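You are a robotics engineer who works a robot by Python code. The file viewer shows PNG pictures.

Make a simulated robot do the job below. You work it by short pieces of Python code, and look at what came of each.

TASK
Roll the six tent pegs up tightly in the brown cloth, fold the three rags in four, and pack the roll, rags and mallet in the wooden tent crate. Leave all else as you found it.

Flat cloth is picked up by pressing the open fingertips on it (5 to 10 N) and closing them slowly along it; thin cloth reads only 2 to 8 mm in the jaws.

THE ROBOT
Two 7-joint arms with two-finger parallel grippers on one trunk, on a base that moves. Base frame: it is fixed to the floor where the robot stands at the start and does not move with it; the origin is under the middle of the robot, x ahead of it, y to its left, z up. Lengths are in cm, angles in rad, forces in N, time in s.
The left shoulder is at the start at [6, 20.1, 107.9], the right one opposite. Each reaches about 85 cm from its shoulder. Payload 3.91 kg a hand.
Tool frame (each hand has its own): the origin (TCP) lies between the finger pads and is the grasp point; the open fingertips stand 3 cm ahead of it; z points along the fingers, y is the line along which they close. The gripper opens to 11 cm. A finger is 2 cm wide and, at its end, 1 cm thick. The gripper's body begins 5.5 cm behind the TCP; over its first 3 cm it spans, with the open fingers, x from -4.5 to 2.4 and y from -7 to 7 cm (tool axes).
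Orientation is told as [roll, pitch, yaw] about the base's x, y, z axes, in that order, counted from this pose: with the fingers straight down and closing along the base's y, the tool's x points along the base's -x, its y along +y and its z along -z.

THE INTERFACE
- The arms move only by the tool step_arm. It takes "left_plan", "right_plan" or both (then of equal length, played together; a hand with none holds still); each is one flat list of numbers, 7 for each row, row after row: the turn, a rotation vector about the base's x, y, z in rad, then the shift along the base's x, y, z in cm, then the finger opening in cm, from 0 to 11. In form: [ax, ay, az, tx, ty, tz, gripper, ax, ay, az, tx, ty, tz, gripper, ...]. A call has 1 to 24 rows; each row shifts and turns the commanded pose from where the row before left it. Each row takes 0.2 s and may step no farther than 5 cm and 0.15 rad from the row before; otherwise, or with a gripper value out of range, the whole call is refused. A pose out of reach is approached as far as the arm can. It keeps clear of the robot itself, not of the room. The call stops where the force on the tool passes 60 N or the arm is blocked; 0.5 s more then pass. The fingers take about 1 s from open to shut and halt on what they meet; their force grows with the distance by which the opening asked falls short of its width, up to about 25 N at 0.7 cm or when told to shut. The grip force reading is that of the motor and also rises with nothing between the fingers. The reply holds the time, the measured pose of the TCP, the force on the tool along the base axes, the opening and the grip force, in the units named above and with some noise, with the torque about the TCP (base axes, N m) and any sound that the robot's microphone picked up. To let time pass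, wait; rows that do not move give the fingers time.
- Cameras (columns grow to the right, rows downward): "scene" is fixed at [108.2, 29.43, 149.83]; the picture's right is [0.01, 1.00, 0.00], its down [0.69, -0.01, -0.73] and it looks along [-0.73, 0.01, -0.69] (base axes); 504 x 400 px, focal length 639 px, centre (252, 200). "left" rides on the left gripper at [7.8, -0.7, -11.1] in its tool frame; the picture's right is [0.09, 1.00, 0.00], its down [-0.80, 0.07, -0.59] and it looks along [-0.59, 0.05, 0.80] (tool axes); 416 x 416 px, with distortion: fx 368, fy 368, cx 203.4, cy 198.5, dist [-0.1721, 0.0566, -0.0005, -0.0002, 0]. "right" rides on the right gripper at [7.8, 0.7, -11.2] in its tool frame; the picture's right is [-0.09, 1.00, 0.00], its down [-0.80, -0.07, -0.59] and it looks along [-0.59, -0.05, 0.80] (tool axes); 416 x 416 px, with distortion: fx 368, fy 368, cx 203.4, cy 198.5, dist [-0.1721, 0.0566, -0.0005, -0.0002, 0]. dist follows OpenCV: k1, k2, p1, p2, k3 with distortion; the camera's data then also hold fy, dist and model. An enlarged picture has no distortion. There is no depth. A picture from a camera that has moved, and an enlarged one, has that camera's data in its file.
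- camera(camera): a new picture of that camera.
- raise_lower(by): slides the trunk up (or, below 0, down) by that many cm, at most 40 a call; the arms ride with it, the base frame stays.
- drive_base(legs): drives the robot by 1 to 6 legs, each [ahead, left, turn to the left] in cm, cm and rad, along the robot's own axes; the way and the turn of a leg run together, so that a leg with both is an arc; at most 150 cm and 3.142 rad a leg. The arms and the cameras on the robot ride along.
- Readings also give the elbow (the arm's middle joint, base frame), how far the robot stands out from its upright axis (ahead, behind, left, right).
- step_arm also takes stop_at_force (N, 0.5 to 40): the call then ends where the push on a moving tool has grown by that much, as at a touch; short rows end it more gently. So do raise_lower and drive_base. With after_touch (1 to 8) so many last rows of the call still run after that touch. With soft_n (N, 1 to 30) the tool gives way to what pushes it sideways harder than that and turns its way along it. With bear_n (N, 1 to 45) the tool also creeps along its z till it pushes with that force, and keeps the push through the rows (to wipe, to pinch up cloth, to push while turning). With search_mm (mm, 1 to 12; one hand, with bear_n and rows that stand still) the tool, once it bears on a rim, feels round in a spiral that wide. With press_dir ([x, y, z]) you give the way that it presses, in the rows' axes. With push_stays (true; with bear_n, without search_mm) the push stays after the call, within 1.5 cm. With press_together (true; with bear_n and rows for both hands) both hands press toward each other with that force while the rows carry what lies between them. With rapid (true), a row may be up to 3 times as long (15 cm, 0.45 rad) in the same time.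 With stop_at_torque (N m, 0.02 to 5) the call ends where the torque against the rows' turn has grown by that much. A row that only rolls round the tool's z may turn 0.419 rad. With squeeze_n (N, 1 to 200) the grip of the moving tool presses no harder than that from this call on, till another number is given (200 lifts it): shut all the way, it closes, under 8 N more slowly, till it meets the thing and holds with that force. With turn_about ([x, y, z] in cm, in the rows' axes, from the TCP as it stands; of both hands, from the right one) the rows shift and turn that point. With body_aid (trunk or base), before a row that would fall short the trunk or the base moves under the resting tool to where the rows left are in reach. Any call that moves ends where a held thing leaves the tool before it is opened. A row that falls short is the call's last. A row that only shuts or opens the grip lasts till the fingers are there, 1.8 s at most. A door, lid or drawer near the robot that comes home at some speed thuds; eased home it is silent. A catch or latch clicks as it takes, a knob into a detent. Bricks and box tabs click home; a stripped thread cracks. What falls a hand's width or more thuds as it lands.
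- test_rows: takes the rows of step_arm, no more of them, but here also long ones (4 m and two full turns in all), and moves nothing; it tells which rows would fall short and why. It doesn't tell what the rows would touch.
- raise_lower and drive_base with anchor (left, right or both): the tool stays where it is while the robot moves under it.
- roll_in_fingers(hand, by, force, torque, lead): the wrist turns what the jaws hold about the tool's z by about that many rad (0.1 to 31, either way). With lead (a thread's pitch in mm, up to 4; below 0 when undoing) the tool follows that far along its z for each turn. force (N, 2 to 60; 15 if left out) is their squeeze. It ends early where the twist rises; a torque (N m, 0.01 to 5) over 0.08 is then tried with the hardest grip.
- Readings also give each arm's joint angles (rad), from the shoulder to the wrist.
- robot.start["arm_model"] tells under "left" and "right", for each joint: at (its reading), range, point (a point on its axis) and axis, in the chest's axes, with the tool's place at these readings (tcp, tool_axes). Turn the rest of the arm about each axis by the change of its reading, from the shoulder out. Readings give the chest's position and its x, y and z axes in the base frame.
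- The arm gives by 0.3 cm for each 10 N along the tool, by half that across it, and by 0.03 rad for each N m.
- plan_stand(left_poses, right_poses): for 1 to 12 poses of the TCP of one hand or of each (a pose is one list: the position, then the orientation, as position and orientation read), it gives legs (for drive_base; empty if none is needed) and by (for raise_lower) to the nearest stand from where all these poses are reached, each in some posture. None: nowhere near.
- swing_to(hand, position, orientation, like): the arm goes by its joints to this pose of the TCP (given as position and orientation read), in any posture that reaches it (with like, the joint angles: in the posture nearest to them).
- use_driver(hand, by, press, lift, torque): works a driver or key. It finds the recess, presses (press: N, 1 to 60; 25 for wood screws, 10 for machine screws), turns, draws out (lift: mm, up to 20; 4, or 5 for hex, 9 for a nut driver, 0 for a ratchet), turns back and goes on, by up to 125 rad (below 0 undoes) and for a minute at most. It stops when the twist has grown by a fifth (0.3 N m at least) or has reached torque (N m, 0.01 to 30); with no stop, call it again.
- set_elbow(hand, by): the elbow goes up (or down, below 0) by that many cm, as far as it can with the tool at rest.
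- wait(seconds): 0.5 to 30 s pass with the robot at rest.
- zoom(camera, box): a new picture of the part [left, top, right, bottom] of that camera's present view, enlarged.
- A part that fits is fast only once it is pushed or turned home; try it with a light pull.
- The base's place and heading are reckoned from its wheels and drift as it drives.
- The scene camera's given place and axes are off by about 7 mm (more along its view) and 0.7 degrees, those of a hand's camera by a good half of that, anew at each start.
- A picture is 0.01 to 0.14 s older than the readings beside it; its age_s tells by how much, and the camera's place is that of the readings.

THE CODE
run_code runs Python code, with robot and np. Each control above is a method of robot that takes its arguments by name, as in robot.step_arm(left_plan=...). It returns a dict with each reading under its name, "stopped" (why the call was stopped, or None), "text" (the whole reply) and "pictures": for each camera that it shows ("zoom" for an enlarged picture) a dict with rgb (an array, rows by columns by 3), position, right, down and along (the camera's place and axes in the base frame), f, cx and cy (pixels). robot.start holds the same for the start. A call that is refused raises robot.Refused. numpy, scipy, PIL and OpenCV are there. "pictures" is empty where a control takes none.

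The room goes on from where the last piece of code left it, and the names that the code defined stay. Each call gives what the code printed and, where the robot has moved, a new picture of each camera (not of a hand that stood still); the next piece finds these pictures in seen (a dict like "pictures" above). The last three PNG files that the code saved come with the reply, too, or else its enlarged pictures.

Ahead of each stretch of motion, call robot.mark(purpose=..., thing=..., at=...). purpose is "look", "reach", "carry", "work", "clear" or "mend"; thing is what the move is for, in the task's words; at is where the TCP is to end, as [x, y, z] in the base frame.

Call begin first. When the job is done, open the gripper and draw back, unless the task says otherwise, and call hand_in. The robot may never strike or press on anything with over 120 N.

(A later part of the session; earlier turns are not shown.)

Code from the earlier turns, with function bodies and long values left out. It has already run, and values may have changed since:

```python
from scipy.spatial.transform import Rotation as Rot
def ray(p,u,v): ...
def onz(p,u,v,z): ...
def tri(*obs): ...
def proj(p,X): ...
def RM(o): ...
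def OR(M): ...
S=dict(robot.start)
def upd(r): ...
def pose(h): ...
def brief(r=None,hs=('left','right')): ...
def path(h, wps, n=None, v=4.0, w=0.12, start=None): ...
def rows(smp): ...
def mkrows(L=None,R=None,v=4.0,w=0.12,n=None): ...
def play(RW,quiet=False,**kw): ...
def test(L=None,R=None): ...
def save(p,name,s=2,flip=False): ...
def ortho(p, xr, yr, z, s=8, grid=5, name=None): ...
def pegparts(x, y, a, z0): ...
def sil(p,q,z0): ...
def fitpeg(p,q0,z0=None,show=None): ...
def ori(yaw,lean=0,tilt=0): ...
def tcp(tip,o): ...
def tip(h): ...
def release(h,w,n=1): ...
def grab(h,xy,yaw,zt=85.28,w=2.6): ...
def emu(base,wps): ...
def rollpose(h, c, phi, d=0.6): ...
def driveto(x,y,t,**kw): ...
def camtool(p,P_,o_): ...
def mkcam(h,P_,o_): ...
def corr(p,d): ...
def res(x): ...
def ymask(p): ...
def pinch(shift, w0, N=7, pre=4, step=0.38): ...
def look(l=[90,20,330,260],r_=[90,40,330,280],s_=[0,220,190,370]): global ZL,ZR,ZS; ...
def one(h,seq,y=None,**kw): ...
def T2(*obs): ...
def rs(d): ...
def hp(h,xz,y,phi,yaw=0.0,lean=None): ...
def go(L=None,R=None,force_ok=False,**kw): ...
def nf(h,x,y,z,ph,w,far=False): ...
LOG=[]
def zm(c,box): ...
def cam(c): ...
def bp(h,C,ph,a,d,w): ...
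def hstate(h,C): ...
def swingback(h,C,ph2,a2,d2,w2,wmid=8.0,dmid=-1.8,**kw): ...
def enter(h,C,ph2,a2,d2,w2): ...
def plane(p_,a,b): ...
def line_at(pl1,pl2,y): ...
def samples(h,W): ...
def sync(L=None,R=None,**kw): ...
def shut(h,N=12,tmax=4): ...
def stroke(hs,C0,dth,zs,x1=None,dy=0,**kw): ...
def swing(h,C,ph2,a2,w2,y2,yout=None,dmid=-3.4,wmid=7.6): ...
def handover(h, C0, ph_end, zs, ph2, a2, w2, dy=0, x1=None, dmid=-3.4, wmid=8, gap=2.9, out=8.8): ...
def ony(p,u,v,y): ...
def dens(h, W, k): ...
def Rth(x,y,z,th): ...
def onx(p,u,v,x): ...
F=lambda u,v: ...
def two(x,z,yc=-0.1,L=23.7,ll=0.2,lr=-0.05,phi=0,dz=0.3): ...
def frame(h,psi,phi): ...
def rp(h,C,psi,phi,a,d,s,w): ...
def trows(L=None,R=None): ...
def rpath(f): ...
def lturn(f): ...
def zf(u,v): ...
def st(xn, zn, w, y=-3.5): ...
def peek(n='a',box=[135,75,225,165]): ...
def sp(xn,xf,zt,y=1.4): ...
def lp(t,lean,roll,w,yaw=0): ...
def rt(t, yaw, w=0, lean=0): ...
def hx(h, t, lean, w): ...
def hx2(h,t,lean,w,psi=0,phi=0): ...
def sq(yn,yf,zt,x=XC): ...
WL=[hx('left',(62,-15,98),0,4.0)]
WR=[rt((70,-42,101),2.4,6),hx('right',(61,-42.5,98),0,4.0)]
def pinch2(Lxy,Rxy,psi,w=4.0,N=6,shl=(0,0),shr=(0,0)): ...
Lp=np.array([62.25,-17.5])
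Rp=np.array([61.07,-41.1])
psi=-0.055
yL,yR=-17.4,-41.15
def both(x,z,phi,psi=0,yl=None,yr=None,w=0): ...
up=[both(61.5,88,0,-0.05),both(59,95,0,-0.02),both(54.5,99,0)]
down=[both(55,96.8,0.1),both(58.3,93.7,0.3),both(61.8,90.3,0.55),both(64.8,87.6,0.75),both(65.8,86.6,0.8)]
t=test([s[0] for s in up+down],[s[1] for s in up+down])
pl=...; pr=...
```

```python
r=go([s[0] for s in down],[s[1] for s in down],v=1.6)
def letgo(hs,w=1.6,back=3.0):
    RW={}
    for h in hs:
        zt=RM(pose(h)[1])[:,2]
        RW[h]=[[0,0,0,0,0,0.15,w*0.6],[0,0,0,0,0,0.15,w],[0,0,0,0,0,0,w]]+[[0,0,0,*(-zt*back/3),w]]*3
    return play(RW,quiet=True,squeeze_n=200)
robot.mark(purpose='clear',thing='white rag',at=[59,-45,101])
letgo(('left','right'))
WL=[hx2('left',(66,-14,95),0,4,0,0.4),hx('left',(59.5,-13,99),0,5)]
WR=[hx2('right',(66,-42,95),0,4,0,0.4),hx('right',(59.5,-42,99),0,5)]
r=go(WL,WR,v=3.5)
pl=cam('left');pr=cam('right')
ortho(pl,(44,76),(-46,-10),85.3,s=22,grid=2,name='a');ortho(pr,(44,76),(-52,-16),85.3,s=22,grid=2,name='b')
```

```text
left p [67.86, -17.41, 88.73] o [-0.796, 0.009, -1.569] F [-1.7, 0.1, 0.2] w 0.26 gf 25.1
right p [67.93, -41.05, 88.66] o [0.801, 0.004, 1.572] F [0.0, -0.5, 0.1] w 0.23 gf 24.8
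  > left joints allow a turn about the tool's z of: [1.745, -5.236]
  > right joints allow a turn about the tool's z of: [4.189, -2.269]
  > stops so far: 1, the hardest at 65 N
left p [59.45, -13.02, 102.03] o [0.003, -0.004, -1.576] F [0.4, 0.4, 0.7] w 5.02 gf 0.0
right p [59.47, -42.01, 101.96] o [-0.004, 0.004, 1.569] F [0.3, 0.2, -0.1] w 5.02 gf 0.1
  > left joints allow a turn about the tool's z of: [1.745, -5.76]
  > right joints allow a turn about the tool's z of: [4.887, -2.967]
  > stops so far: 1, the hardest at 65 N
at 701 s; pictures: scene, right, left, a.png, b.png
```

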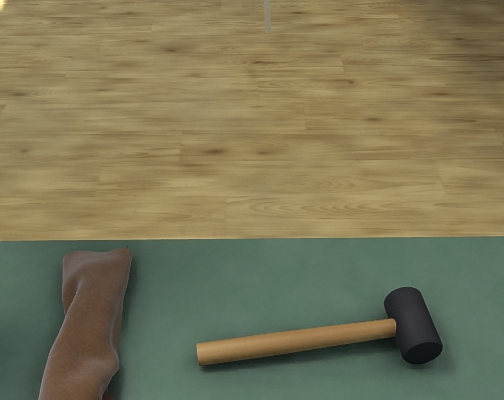

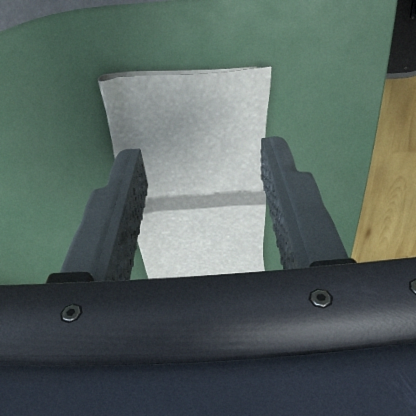

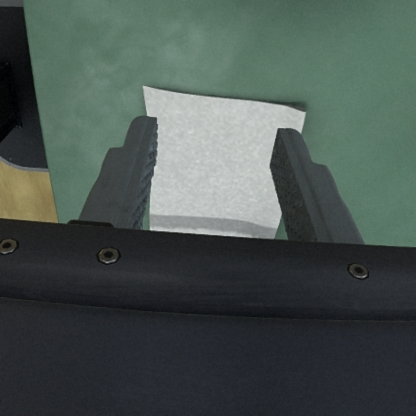

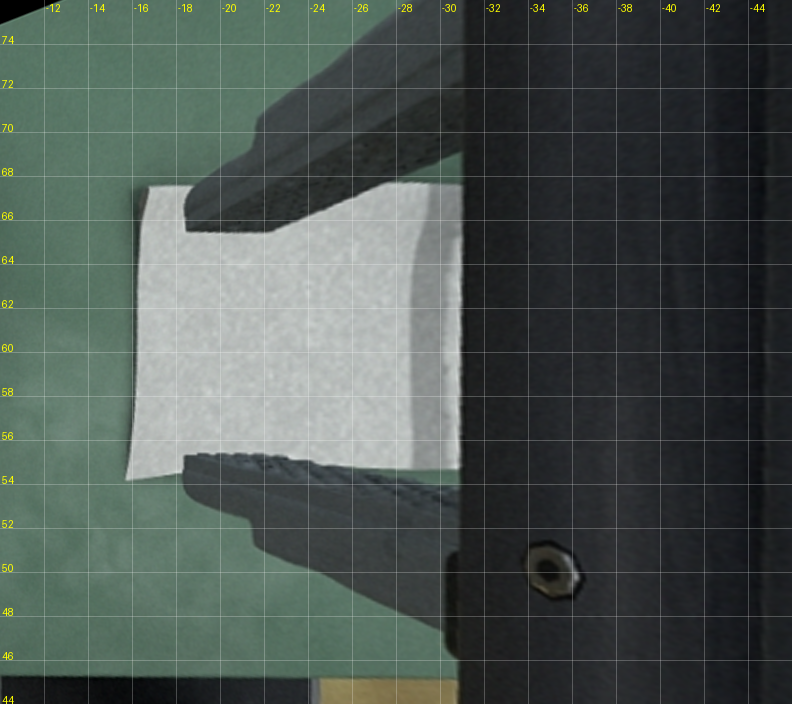

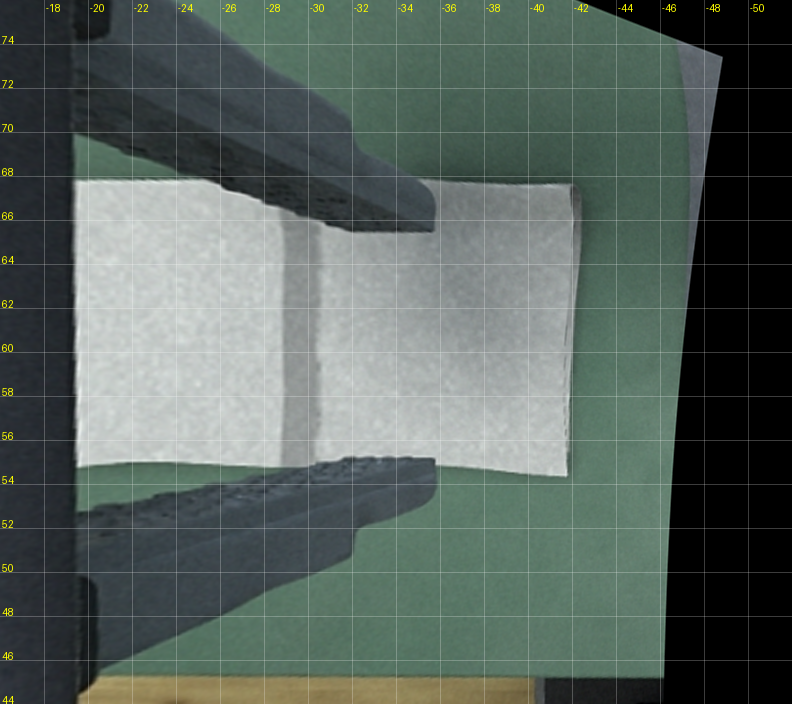

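```python
def hy(t,lean,w,psi=0):
    # closing along y, camera toward the robot; lean>0: body toward +y
    M=Rot.from_euler('z',psi).as_matrix()@Rot.from_euler('x',-lean).as_matrix()@RM([0,0,0])
    return (np.array(t,float)-3*M[:,2],OR(M),w)
def pinch1(h,Wpre,P,w,N=7,other=None):
    k=h[0].upper();o='R' if k=='L' else 'L'
    kw={k:Wpre+[(P[0]+[0,0,4],P[1],w),(P[0]+[0,0,0.8],P[1],w)]}
    if other: kw[o]=other
    go(**kw,v=3.2,w=0.14,quiet=True,squeeze_n=200)
    go(**{k:[(P[0],P[1],w)]},v=0.4,stop_at_force=3,quiet=True)
    r=pinch({h:(0,0)},w,N=N,pre=2)
    if S[h+'_grasp_force']<12: r=play({h:[[0]*7]},squeeze_n=20)
    return r
robot.mark(purpose='reach',thing='white rag',at=[61,-29.05,88.3])
r=pinch1('left',[(np.array([60.5,-24,97.]),[0,0,-0.6],4.4)],hy((61.0,-29.05,85.35),0,4.4),4.4,other=[hx('right',(62,-58,99),0,4),hx('right',(62.5,-72,99),0,4)])
pl=cam('left');pr=cam('right');save(pl,'a',flip=True)
ortho(pr,(44,80),(-80,-44),85.15,s=22,grid=2,name='b')
```

```text
left p [61.04, -29.12, 88.19] o [-0.002, -0.005, -0.004] F [-0.1, 0.2, 7.3] w 0.23 gf 25.3
  > left joints allow a turn about the tool's z of: [4.189, -3.84]
  > stops so far: 1, the hardest at 65 N
at 712 s; pictures: scene, right, left, a.png, b.png
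```

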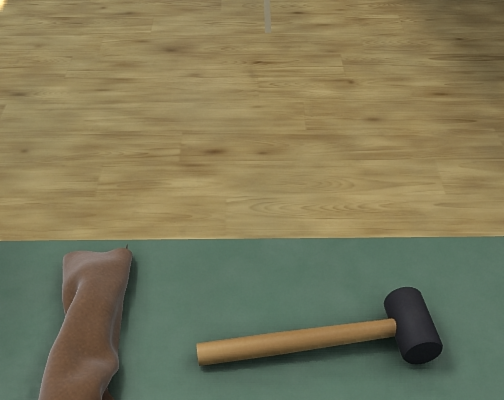

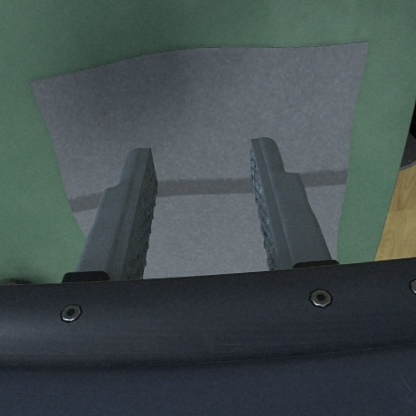

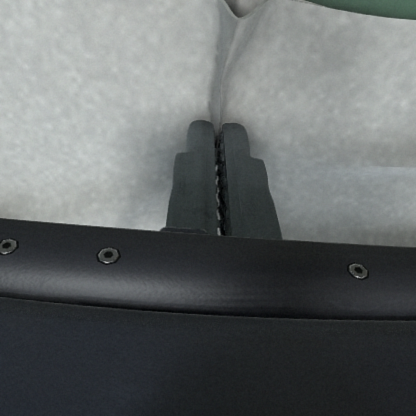

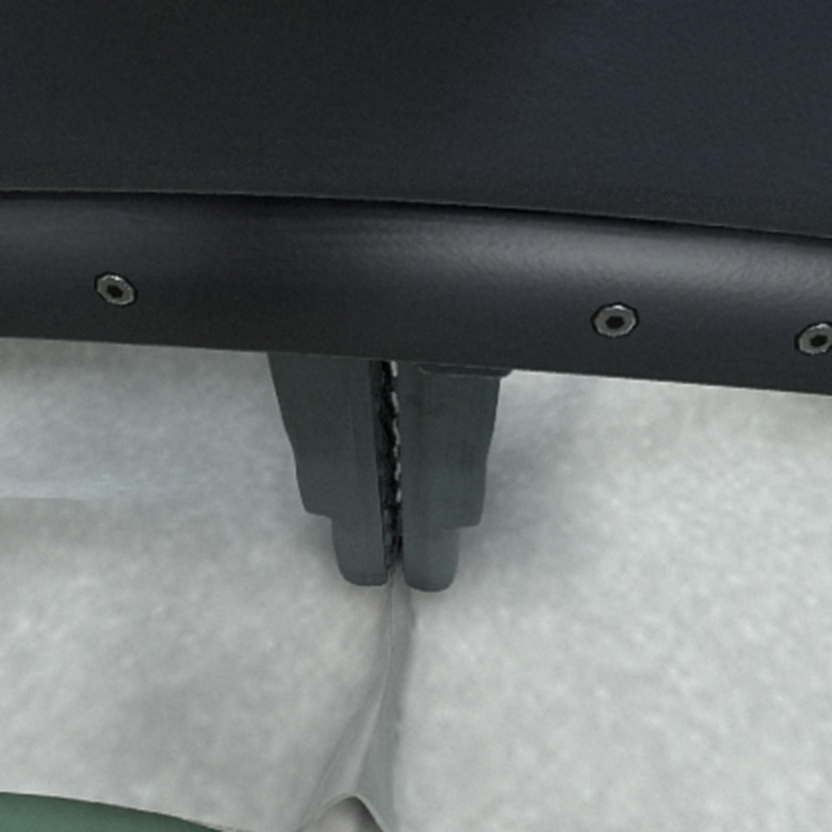

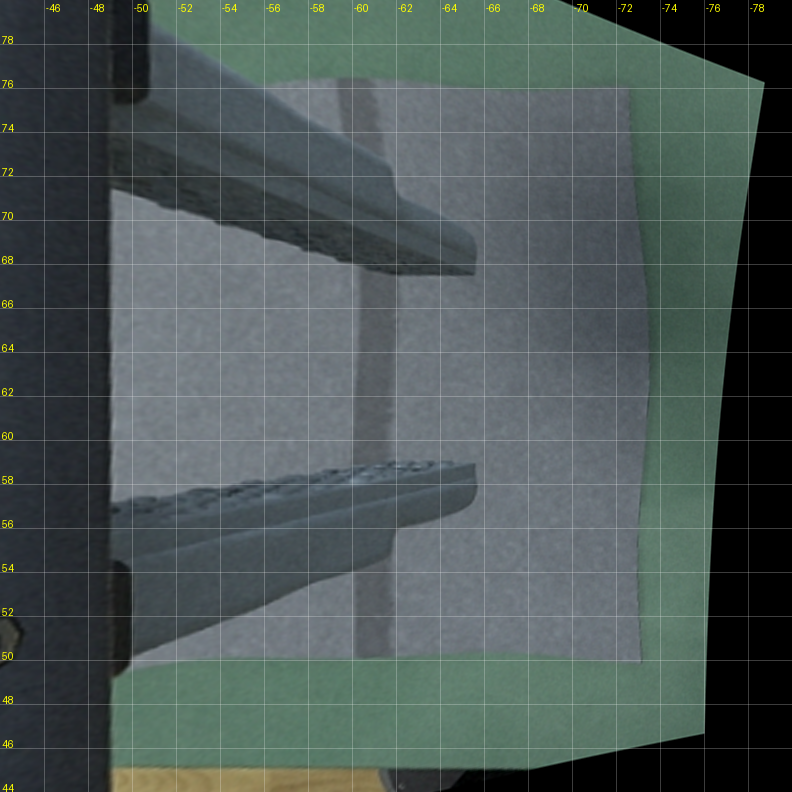

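```python
import inspect
print(pose('left'),pose('right'))
pl=cam('left'); pr=cam('right')
save(pl,'l.png'); save(pr,'r.png')
```

```text
(array([ 61.04, -29.12,  88.19]), array([-0.002, -0.005, -0.004])) (array([ 62.46, -72.07, 101.87]), array([ 0.002, -0.007,  1.569]))
at 712 s; pictures: l.png.png, r.png.png
```

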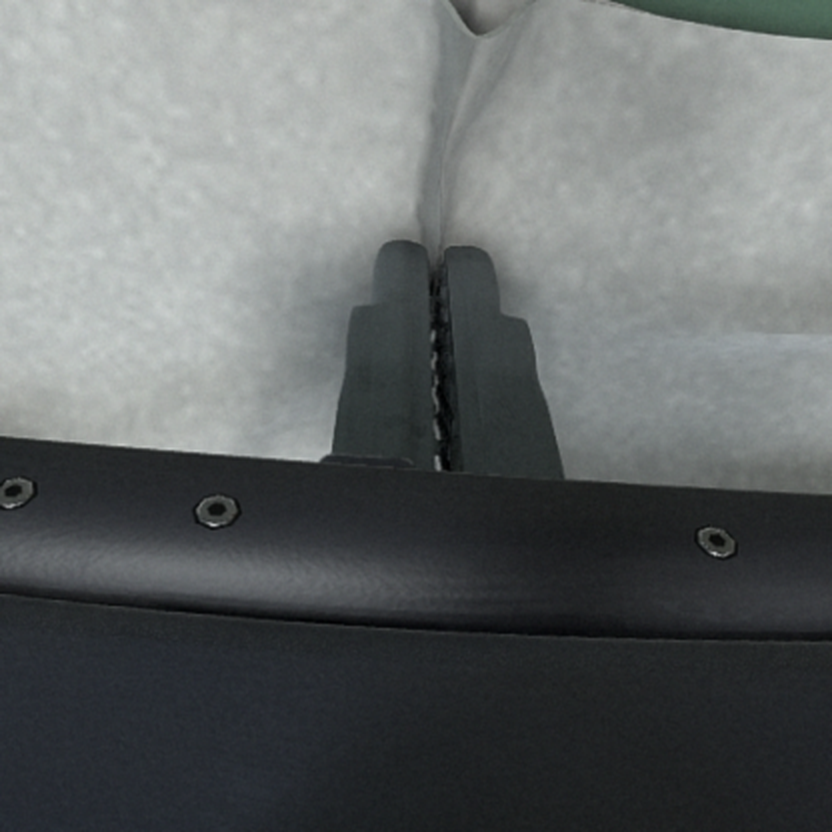

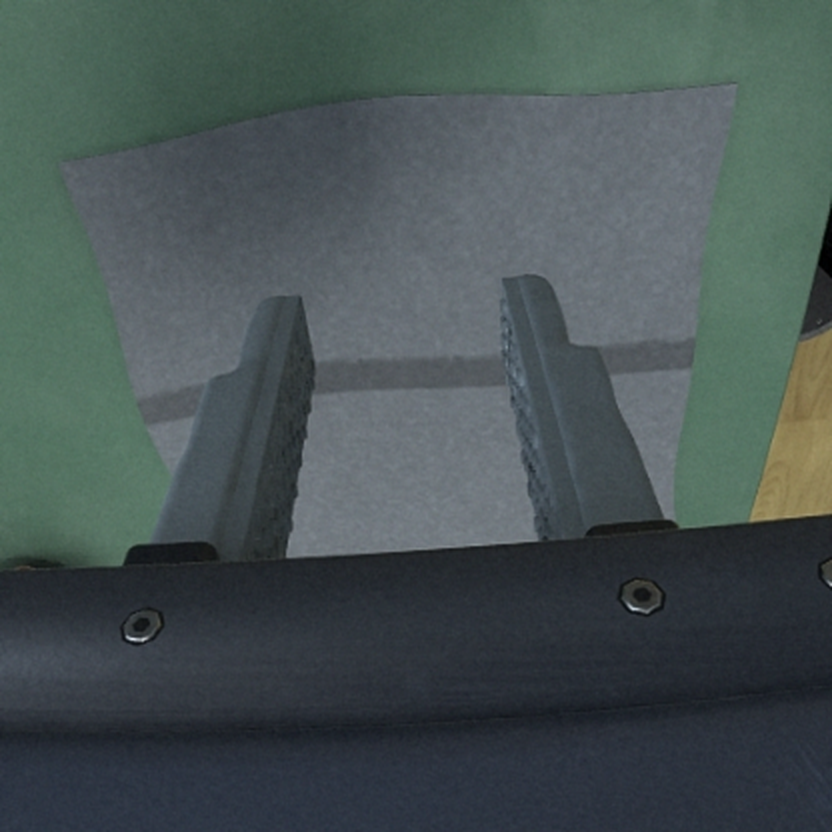

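```python
z1=zm('left',[190,0,330,100])
save(z1,'z1',s=1.5)
print(S['left_contact_force'],S.get('left_gripper_opening'),[k for k in S.keys()])
```

```text
[-0.1, 0.2, 7.3] None ['stopped', 'text', 'time', 'left_position', 'left_orientation', 'left_contact_force', 'left_moment', 'left_gripper_width', 'left_grasp_force', 'left_joint angles', 'left_elbow', 'right_position', 'right_orientation', 'right_contact_force', 'right_moment', 'right_gripper_width', 'right_grasp_force', 'right_joint angles', 'right_elbow', 'trunk travel left (down, up)', 'robot x, y, heading', 'stands out', 'chest position', 'chest axes', 'pictures', 'arm_model', "left joints allow a turn about the tool's z of", "right joints allow a turn about the tool's z of", 'stopped in row 10 (right hand)', 'stopped in row 8 (right hand)', 'left_mean force', 'right_mean force', 'stopped in row 5 (right hand)', 'stops so far', 'stopped in row 10 (left hand)', 'stopped in row 6 (left hand)', 'stopped in row 5 (left hand)', 'left_still pressing with', 'stopped in row 17 (right hand)', 'right hand out of reach, approached as far as the arm can', 'stopped in row 6 (right hand)']
at 712 s; pictures: z1.png
```

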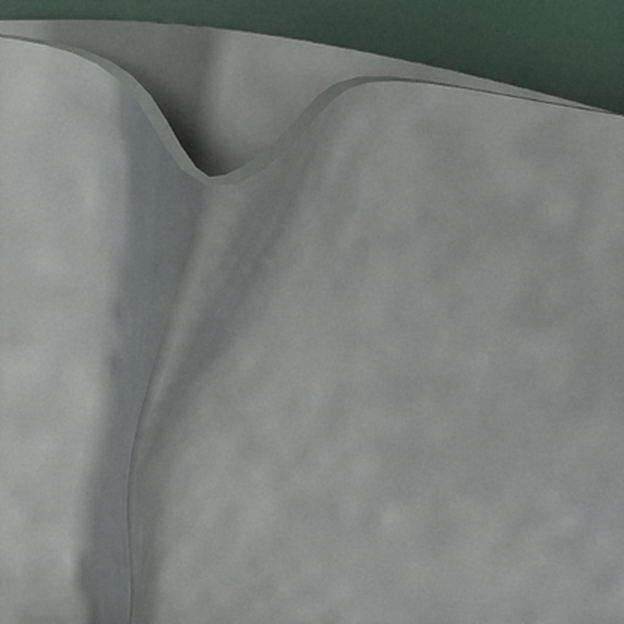

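```python
ortho(pr,(45,80),(-78,-30),85.1,s=14,name='o1')
ortho(pl,(48,72),(-45,-12),85.2,s=20,name='o2')
print([(c,round(t,1)) for c,t,_ in LOG[-14:]])
print(S['left_gripper_width'],S['left_grasp_force'])
```

```text
[('right', 675.8), ('left', 678.7), ('right', 678.7), ('left', 690.5), ('right', 690.5), ('left', 692.7), ('right', 692.7), ('left', 701.3), ('right', 701.3), ('left', 711.8), ('right', 711.8), ('left', 711.8), ('right', 711.8), ('left', 711.8)]
0.23 25.3
at 712 s; pictures: o1.png, o2.png
```

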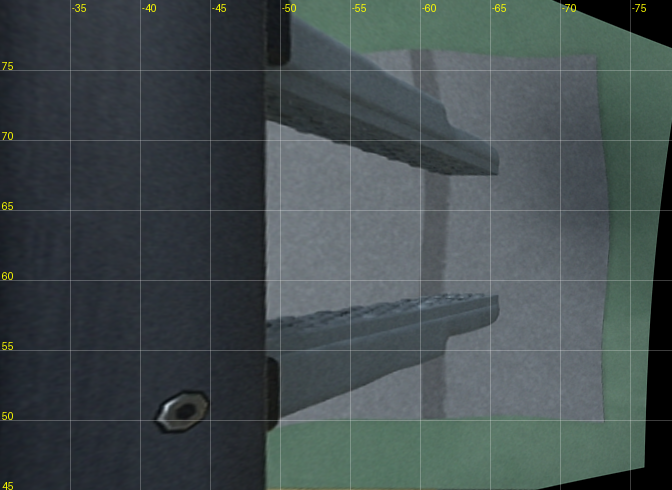

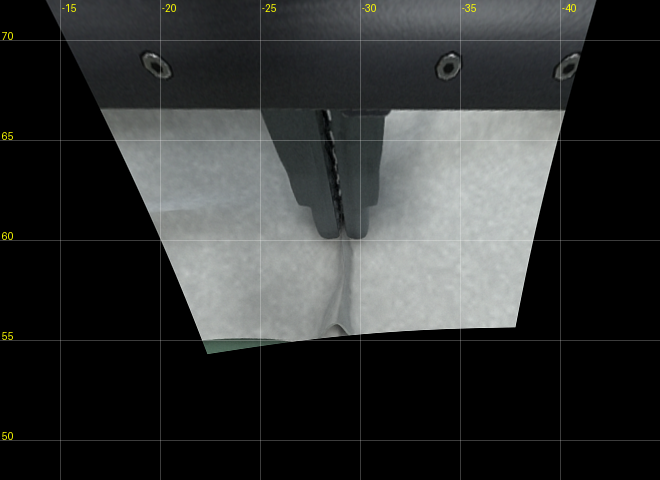

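```python
import linecache
ks=[k for k in linecache.cache if not k.startswith('/usr') and 'site-packages' not in k]
robot.mark(purpose='mend',thing='white rag (spread the pleat)',at=[61,-28.5,88.2])
ws=np.linspace(0.23,3.4,9)[1:]
rw=[[0,0,0,0,0.55/8,0,float(a)] for a in ws]+[[0,0,0,0,0,0,3.4]]*2
r=play({'left':rw},bear_n=5,squeeze_n=200)
robot.mark(purpose='reach',thing='white rag',at=[61,-39.6,93])
r=go([hy((61,-29,88.5),0,4.0),hy((61.5,-35,92),0,4.4),hy((61.5,-39.4,90.5),0,4.4)],v=3)
pl=cam('left');save(pl,'a',flip=True)
ortho(pl,(50,72),(-50,-26),85.25,s=30,grid=2,name='b')
```

```text
left p [61.04, -28.55, 88.2] o [-0.003, -0.005, -0.005] F [1.2, -0.6, 4.8] w 3.31 gf 0.1
  > left joints allow a turn about the tool's z of: [4.189, -3.84]
  > stops so far: 1, the hardest at 65 N
left p [61.44, -39.39, 93.33] o [0.002, 0.003, 0.002] F [0.2, 0.3, 0.4] w 4.38 gf 0.1
  > left joints allow a turn about the tool's z of: [4.363, -3.491]
  > stops so far: 1, the hardest at 65 N
at 717 s; pictures: scene, left, a.png, b.png
```

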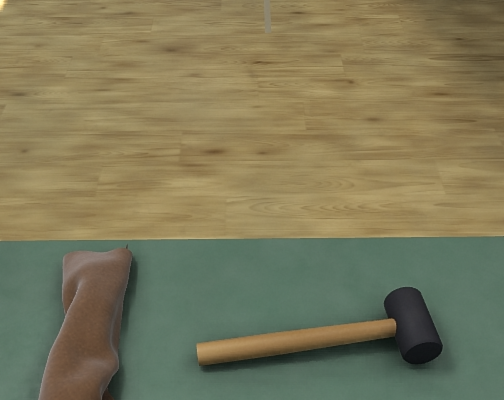

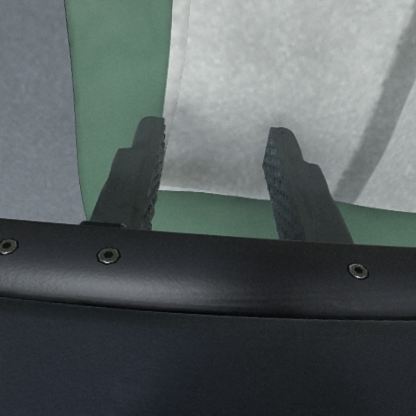

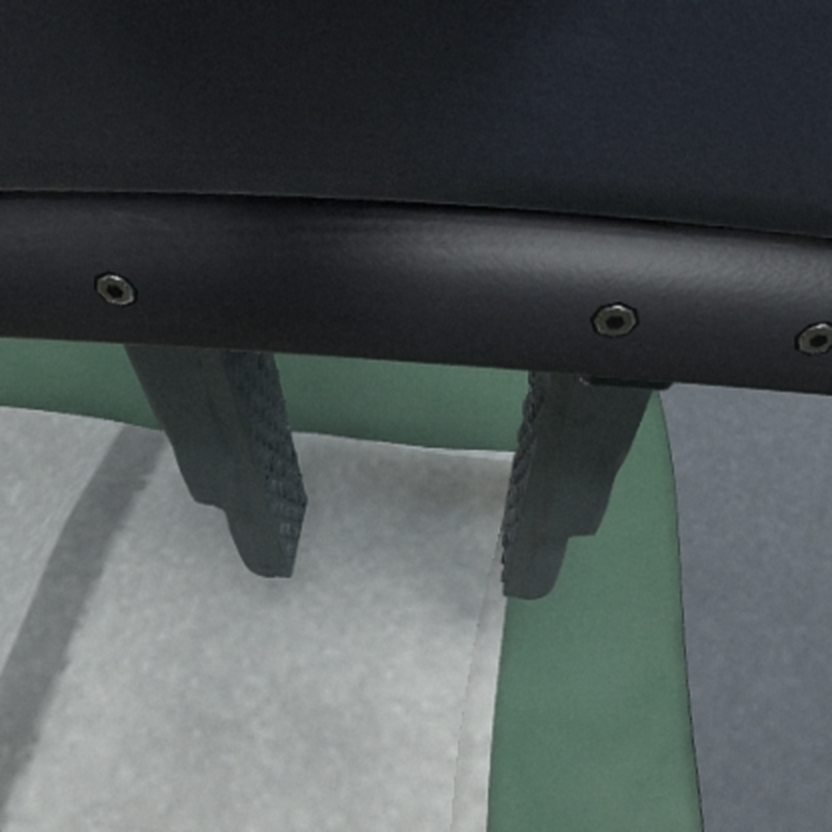

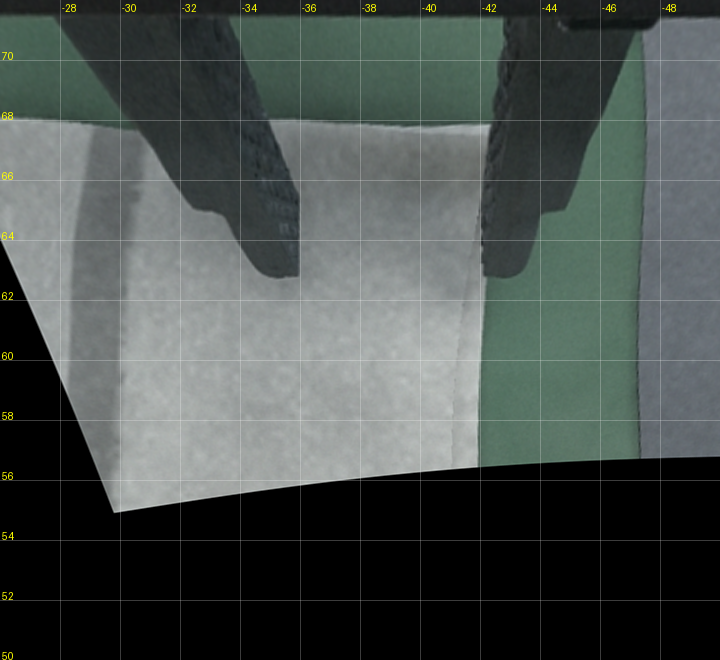

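```python
def scoop(h,w0,shift,dlean,N=7,pre=2,step=0.38):
    # close along y while pressing; the hand shifts by `shift` in y and leans on by dlean
    n=int(np.floor(w0/step));ws=list(np.linspace(w0,0,n+1)[1:])
    rw=[[0,0,0,0,0,0,w0] for _ in range(pre)]
    for i,w_ in enumerate(ws+[0,0]):
        a=1/n if 1<=i<=n else 0
        rw.append([-dlean*a,0,0,0,(shift+3*dlean)*a,0,float(w_)])
    r=play({h:rw},bear_n=N)
    if S[h+'_grasp_force']<12: r=play({h:[[0]*7]},squeeze_n=20)
    return r
w=4.0
P=hy((60.4,-41.62+w/2,85.25),-0.035,w)
robot.mark(purpose='reach',thing='white rag',at=[float(a) for a in P[0]])
go([(P[0]+[0,0,0.8],P[1],w)],v=2.5,quiet=True,squeeze_n=200)
go([P],v=0.4,stop_at_force=3)
print('M',S['left_moment'])
robot.mark(purpose='work',thing='white rag (pinch both layers)',at=[60.4,-38.2,88.2])
r=scoop('left',w,1.4,-0.04)
print('M',S['left_moment'])
pl=cam('left');save(pl,'a',flip=True)
```

```text
left p [60.43, -39.73, 88.24] o [0.038, 0.007, -0.007] F [0.3, 0.7, 2.8] w 3.97 gf 0.0
  > left joints allow a turn about the tool's z of: [4.363, -3.491]
  > stops so far: 1, the hardest at 65 N
M [-0.09, 0.04, 0.01]
left p [60.49, -38.49, 88.2] o [0.068, 0.002, -0.005] F [-0.5, -1.3, 8.4] w 0.29 gf 5.7
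  > left joints allow a turn about the tool's z of: [4.363, -3.491]
  > stops so far: 1, the hardest at 65 N
left p [60.5, -38.49, 88.21] o [0.073, 0.002, -0.005] F [-0.4, -1.1, 7.6] w 0.23 gf 24.8
  > left joints allow a turn about the tool's z of: [4.363, -3.491]
  > stops so far: 1, the hardest at 65 N
M [-0.11, 0.07, 0.01]
at 723 s; pictures: scene, left, a.png
```

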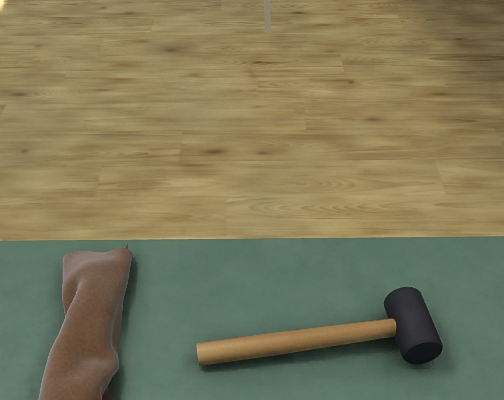

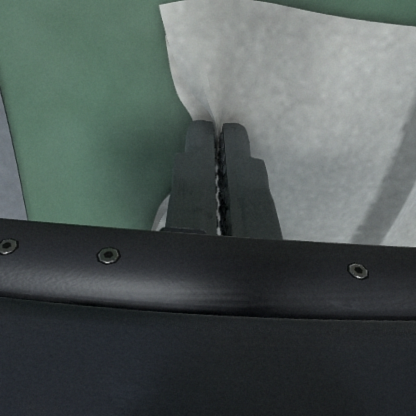

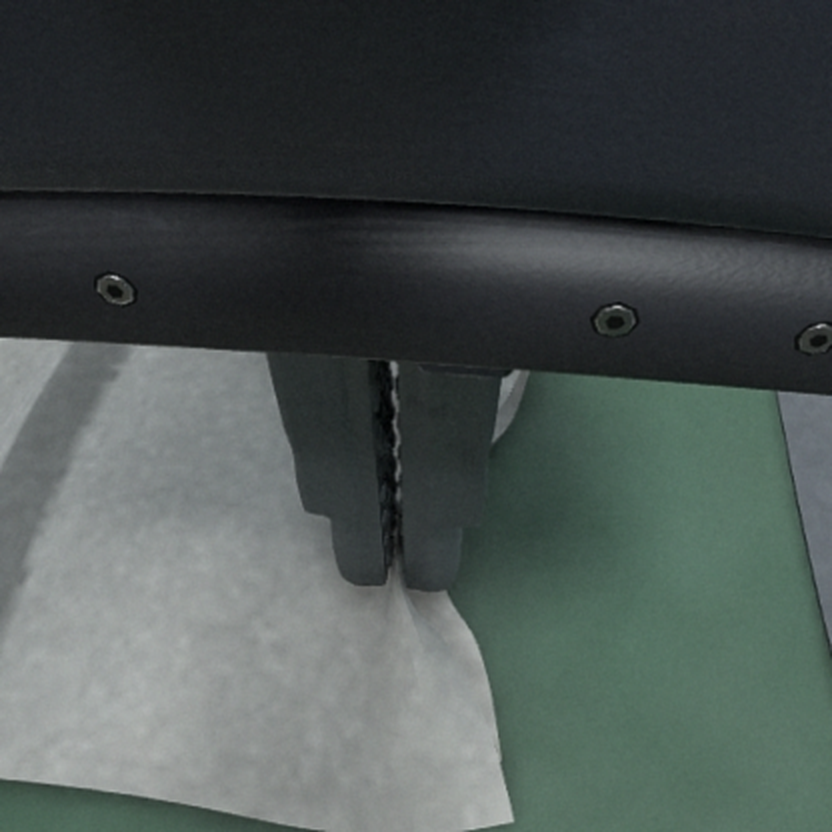

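```python
z1=zm('left',[140,0,300,160]);save(z1,'a',s=2,flip=True)
z2=zm('left',[130,150,260,280]);save(z2,'b',s=2,flip=True)
ortho(pl,(50,72),(-48,-26),85.25,s=30,grid=2,name='c')
```

```text
at 723 s; pictures: a.png, b.png, c.png
```

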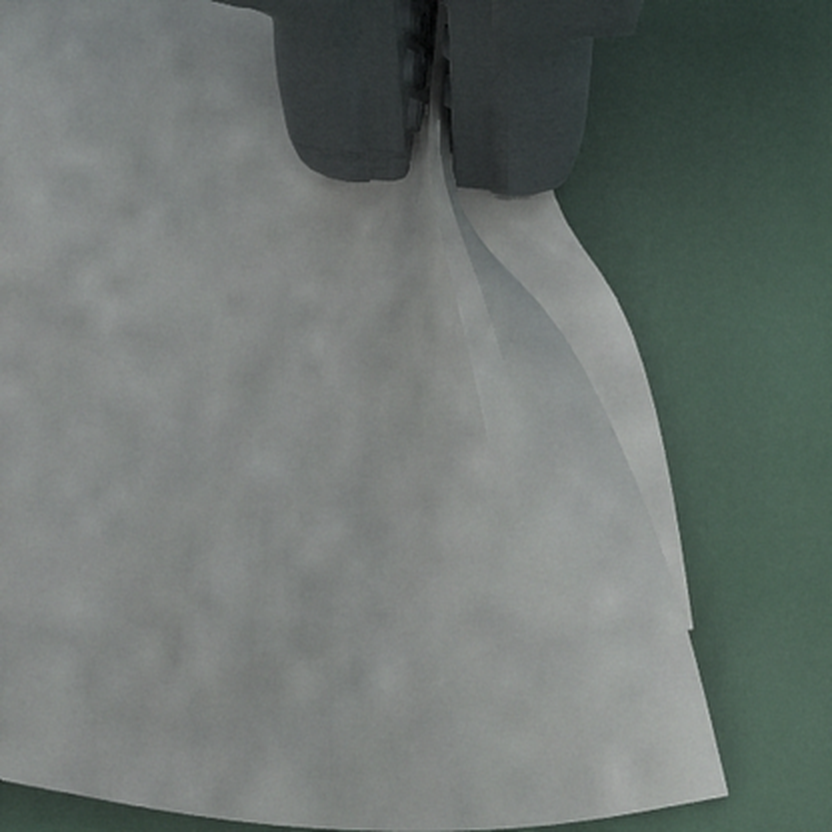

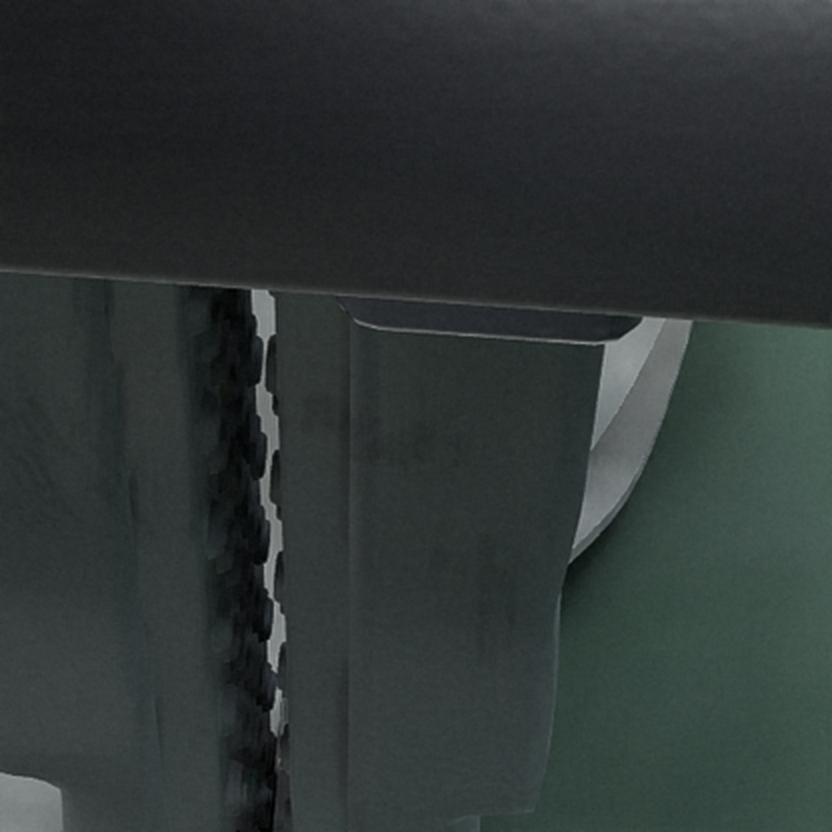

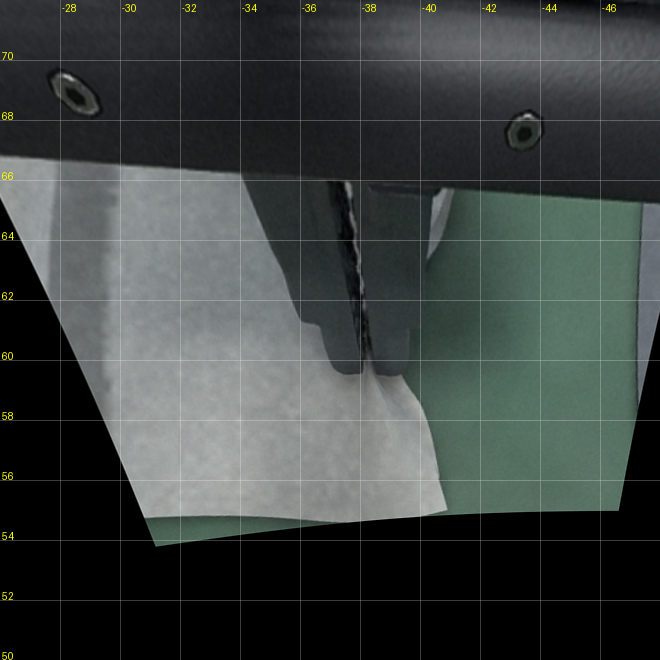

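```python
x=60.5
W1=[hy((x,-37.3,87.6),0.0,0),hy((x,-34.3,90.8),0.15,0),hy((x,-29.5,92.3),0.35,0)]
W2=[hy((x,-25,91.3),0.55,0),hy((x,-21.6,88.8),0.72,0),hy((x,-19.6,86.8),0.8,0)]
t=test(W1+W2,None)
robot.mark(purpose='work',thing='white rag (second fold)',at=[float(a) for a in W2[-1][0]])
if 'every row is in reach' in t['text']:
    r=go(W1,v=1.8)
    pl=cam('left');save(pl,'a',flip=True)
```

```text
every row is in reach
left p [60.44, -28.33, 94.85] o [-0.353, 0.003, -0.004] F [0.0, 0.1, -0.7] w 0.23 gf 25.4
  > left joints allow a turn about the tool's z of: [4.014, -4.014]
  > stops so far: 1, the hardest at 65 N
at 725 s; pictures: scene, left, a.png
```

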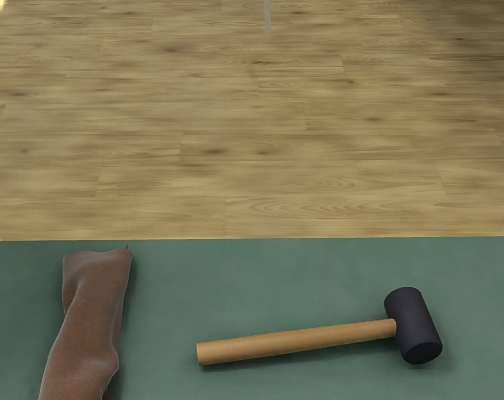

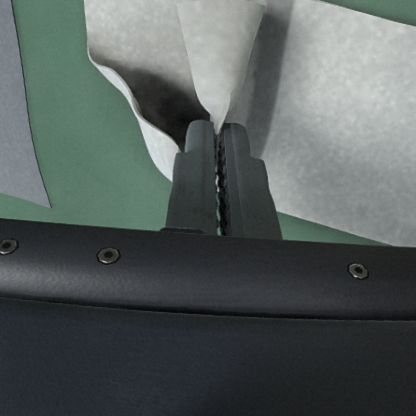

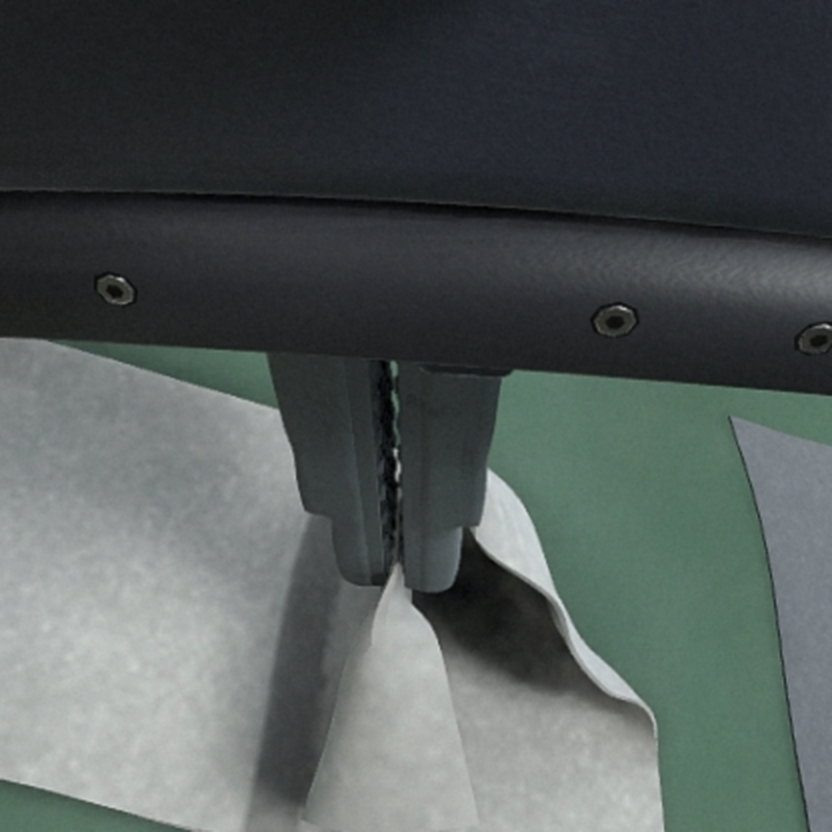

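```python
z1=zm('left',[60,0,300,240]);save(z1,'a',s=2,flip=True)
ortho(pl,(50,74),(-48,-14),85.2,s=24,grid=2,name='b')
print(pl['position'])
```

```text
[ 52.977 -25.394 105.935]
at 725 s; pictures: a.png, b.png
```

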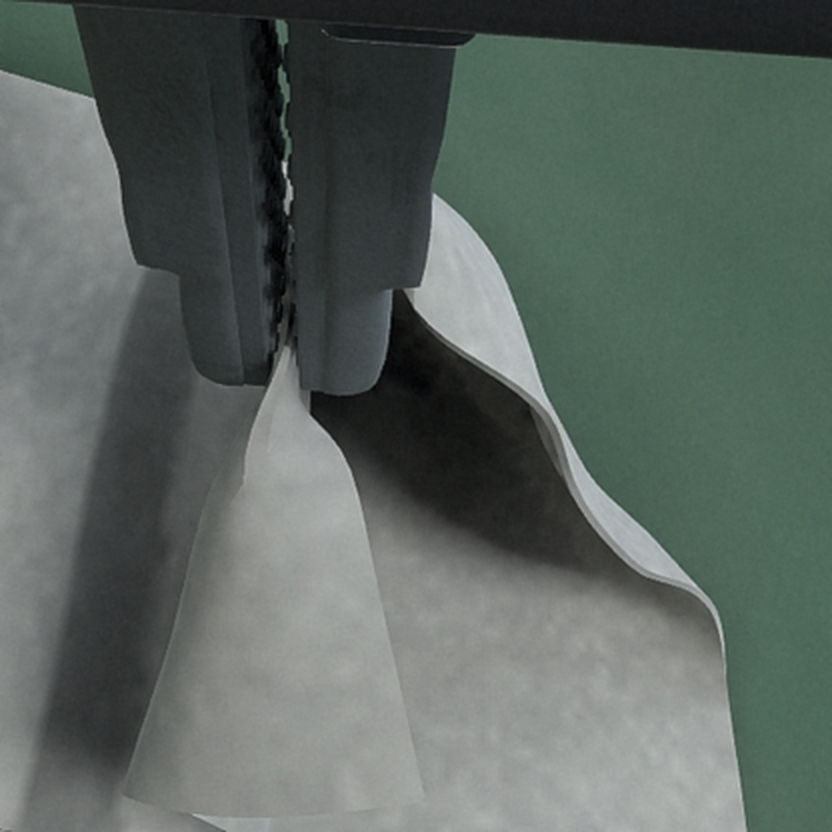

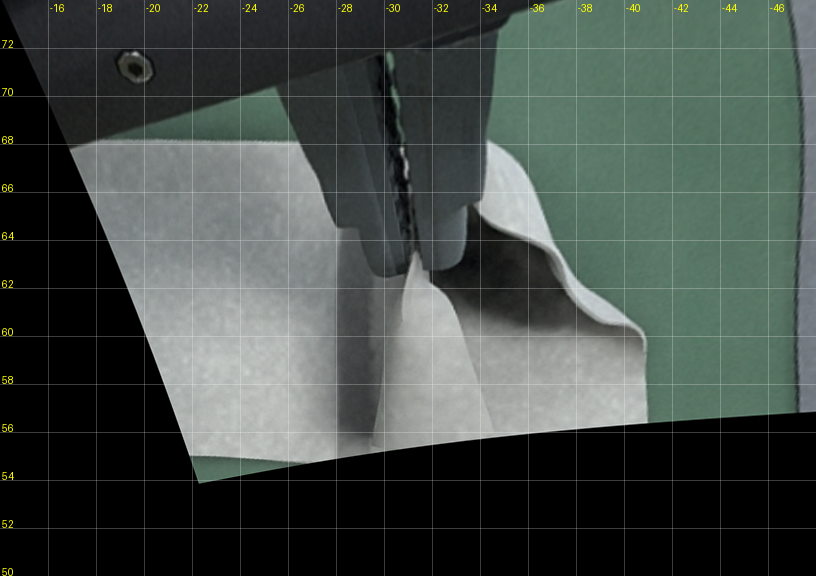

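```python
WR=[hx2('right',(59,-55,97),-0.1,3.6),hx2('right',(56.9,-42,92.5),-0.2,3.4),hx2('right',(56.9,-40.3,89),-0.2,3.4)]
t=test(None,WR+[hx2('right',(56.9,-39.3,85.2),-0.2,3.4)])
if 'every row is in reach' in t['text']:
    robot.mark(purpose='mend',thing='white rag (lower layer)',at=[56.9,-39.9,88.1])
    r=go(None,WR,v=3.5,squeeze_n=200)
    pr=cam('right');save(pr,'a',flip=True)
    ortho(pr,(48,70),(-48,-26),85.15,s=30,grid=2,name='b')
```

```text
every row is in reach
right p [56.92, -40.89, 92.08] o [-0.002, -0.196, 1.576] F [0.0, 0.5, 0.4] w 3.51 gf 0.1
  > right joints allow a turn about the tool's z of: [5.061, -2.967]
  > stops so far: 1, the hardest at 65 N
at 728 s; pictures: scene, right, a.png, b.png
```

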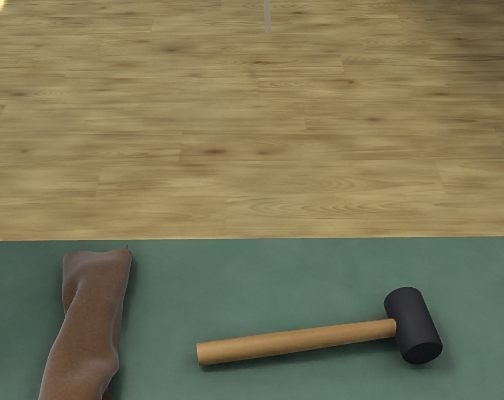

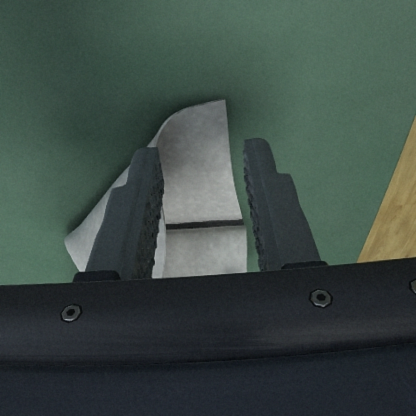

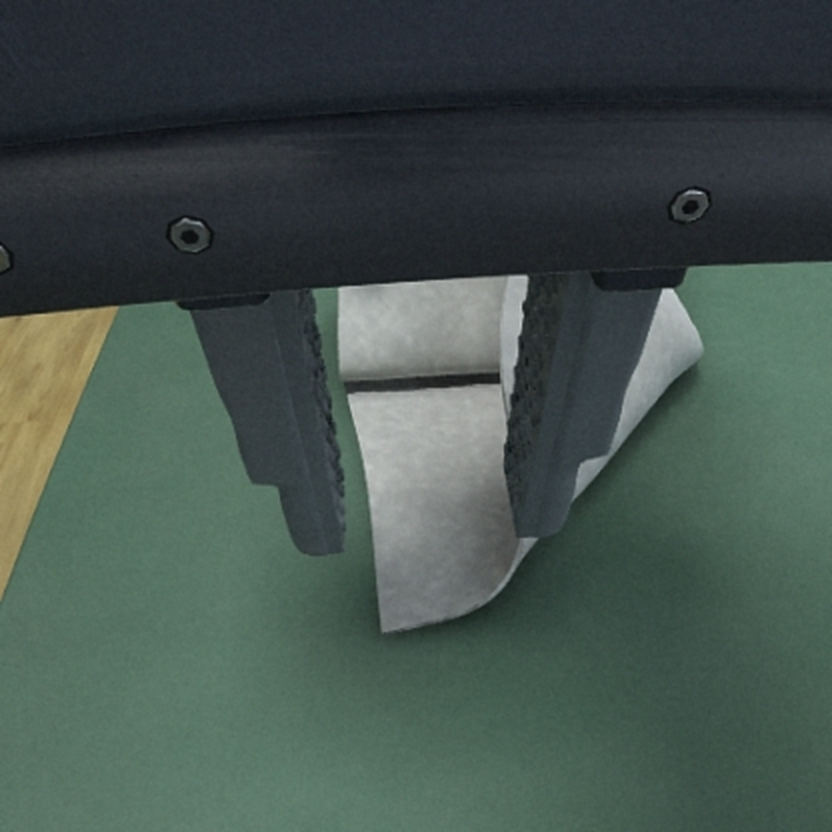

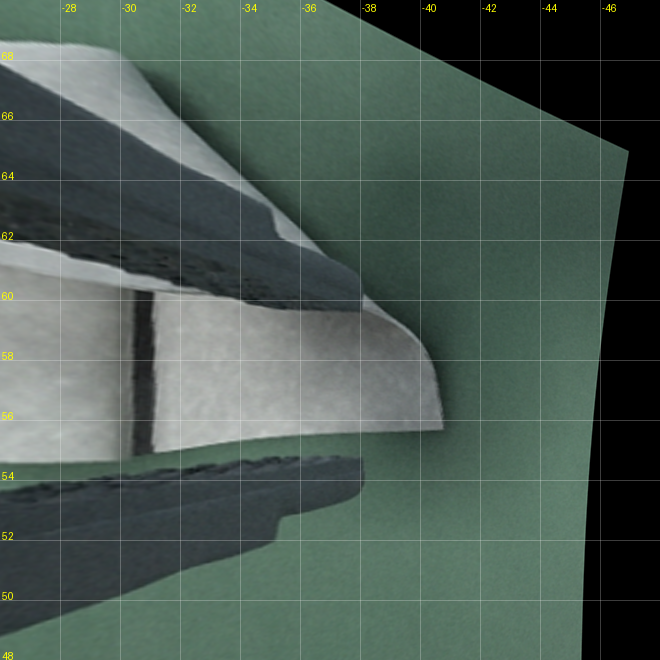

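```python
P=hx2('right',(58.1,-38.9,85.3),-0.15,4.0)
go(None,[(P[0]+[0,0,0.9],P[1],4.0)],v=2,quiet=True)
go(None,[P],v=0.4,stop_at_force=3,quiet=True)
r=pinch({'right':(-0.4,0)},4.0,N=6,pre=2)
if S['right_grasp_force']<12: r=play({'right':[[0]*7]},squeeze_n=20)
pr=cam('right');save(pr,'a',flip=True);pl=cam('left');save(pl,'b',flip=True)
print(tip('right'),tip('left'))
```

```text
right p [57.73, -39.29, 88.26] o [-0.004, -0.147, 1.569] F [0.3, 0.6, 6.9] w 0.43 gf 5.1
  > right joints allow a turn about the tool's z of: [5.061, -2.967]
  > stops so far: 1, the hardest at 65 N
right p [57.61, -39.31, 88.27] o [-0.004, -0.148, 1.569] F [-0.1, 0.4, 4.9] w 0.26 gf 24.5
  > right joints allow a turn about the tool's z of: [5.061, -2.967]
  > stops so far: 1, the hardest at 65 N
[ 57.623 -38.868  85.303] [ 60.407 -29.317  92.045]
at 740 s; pictures: scene, right, a.png, b.png
```

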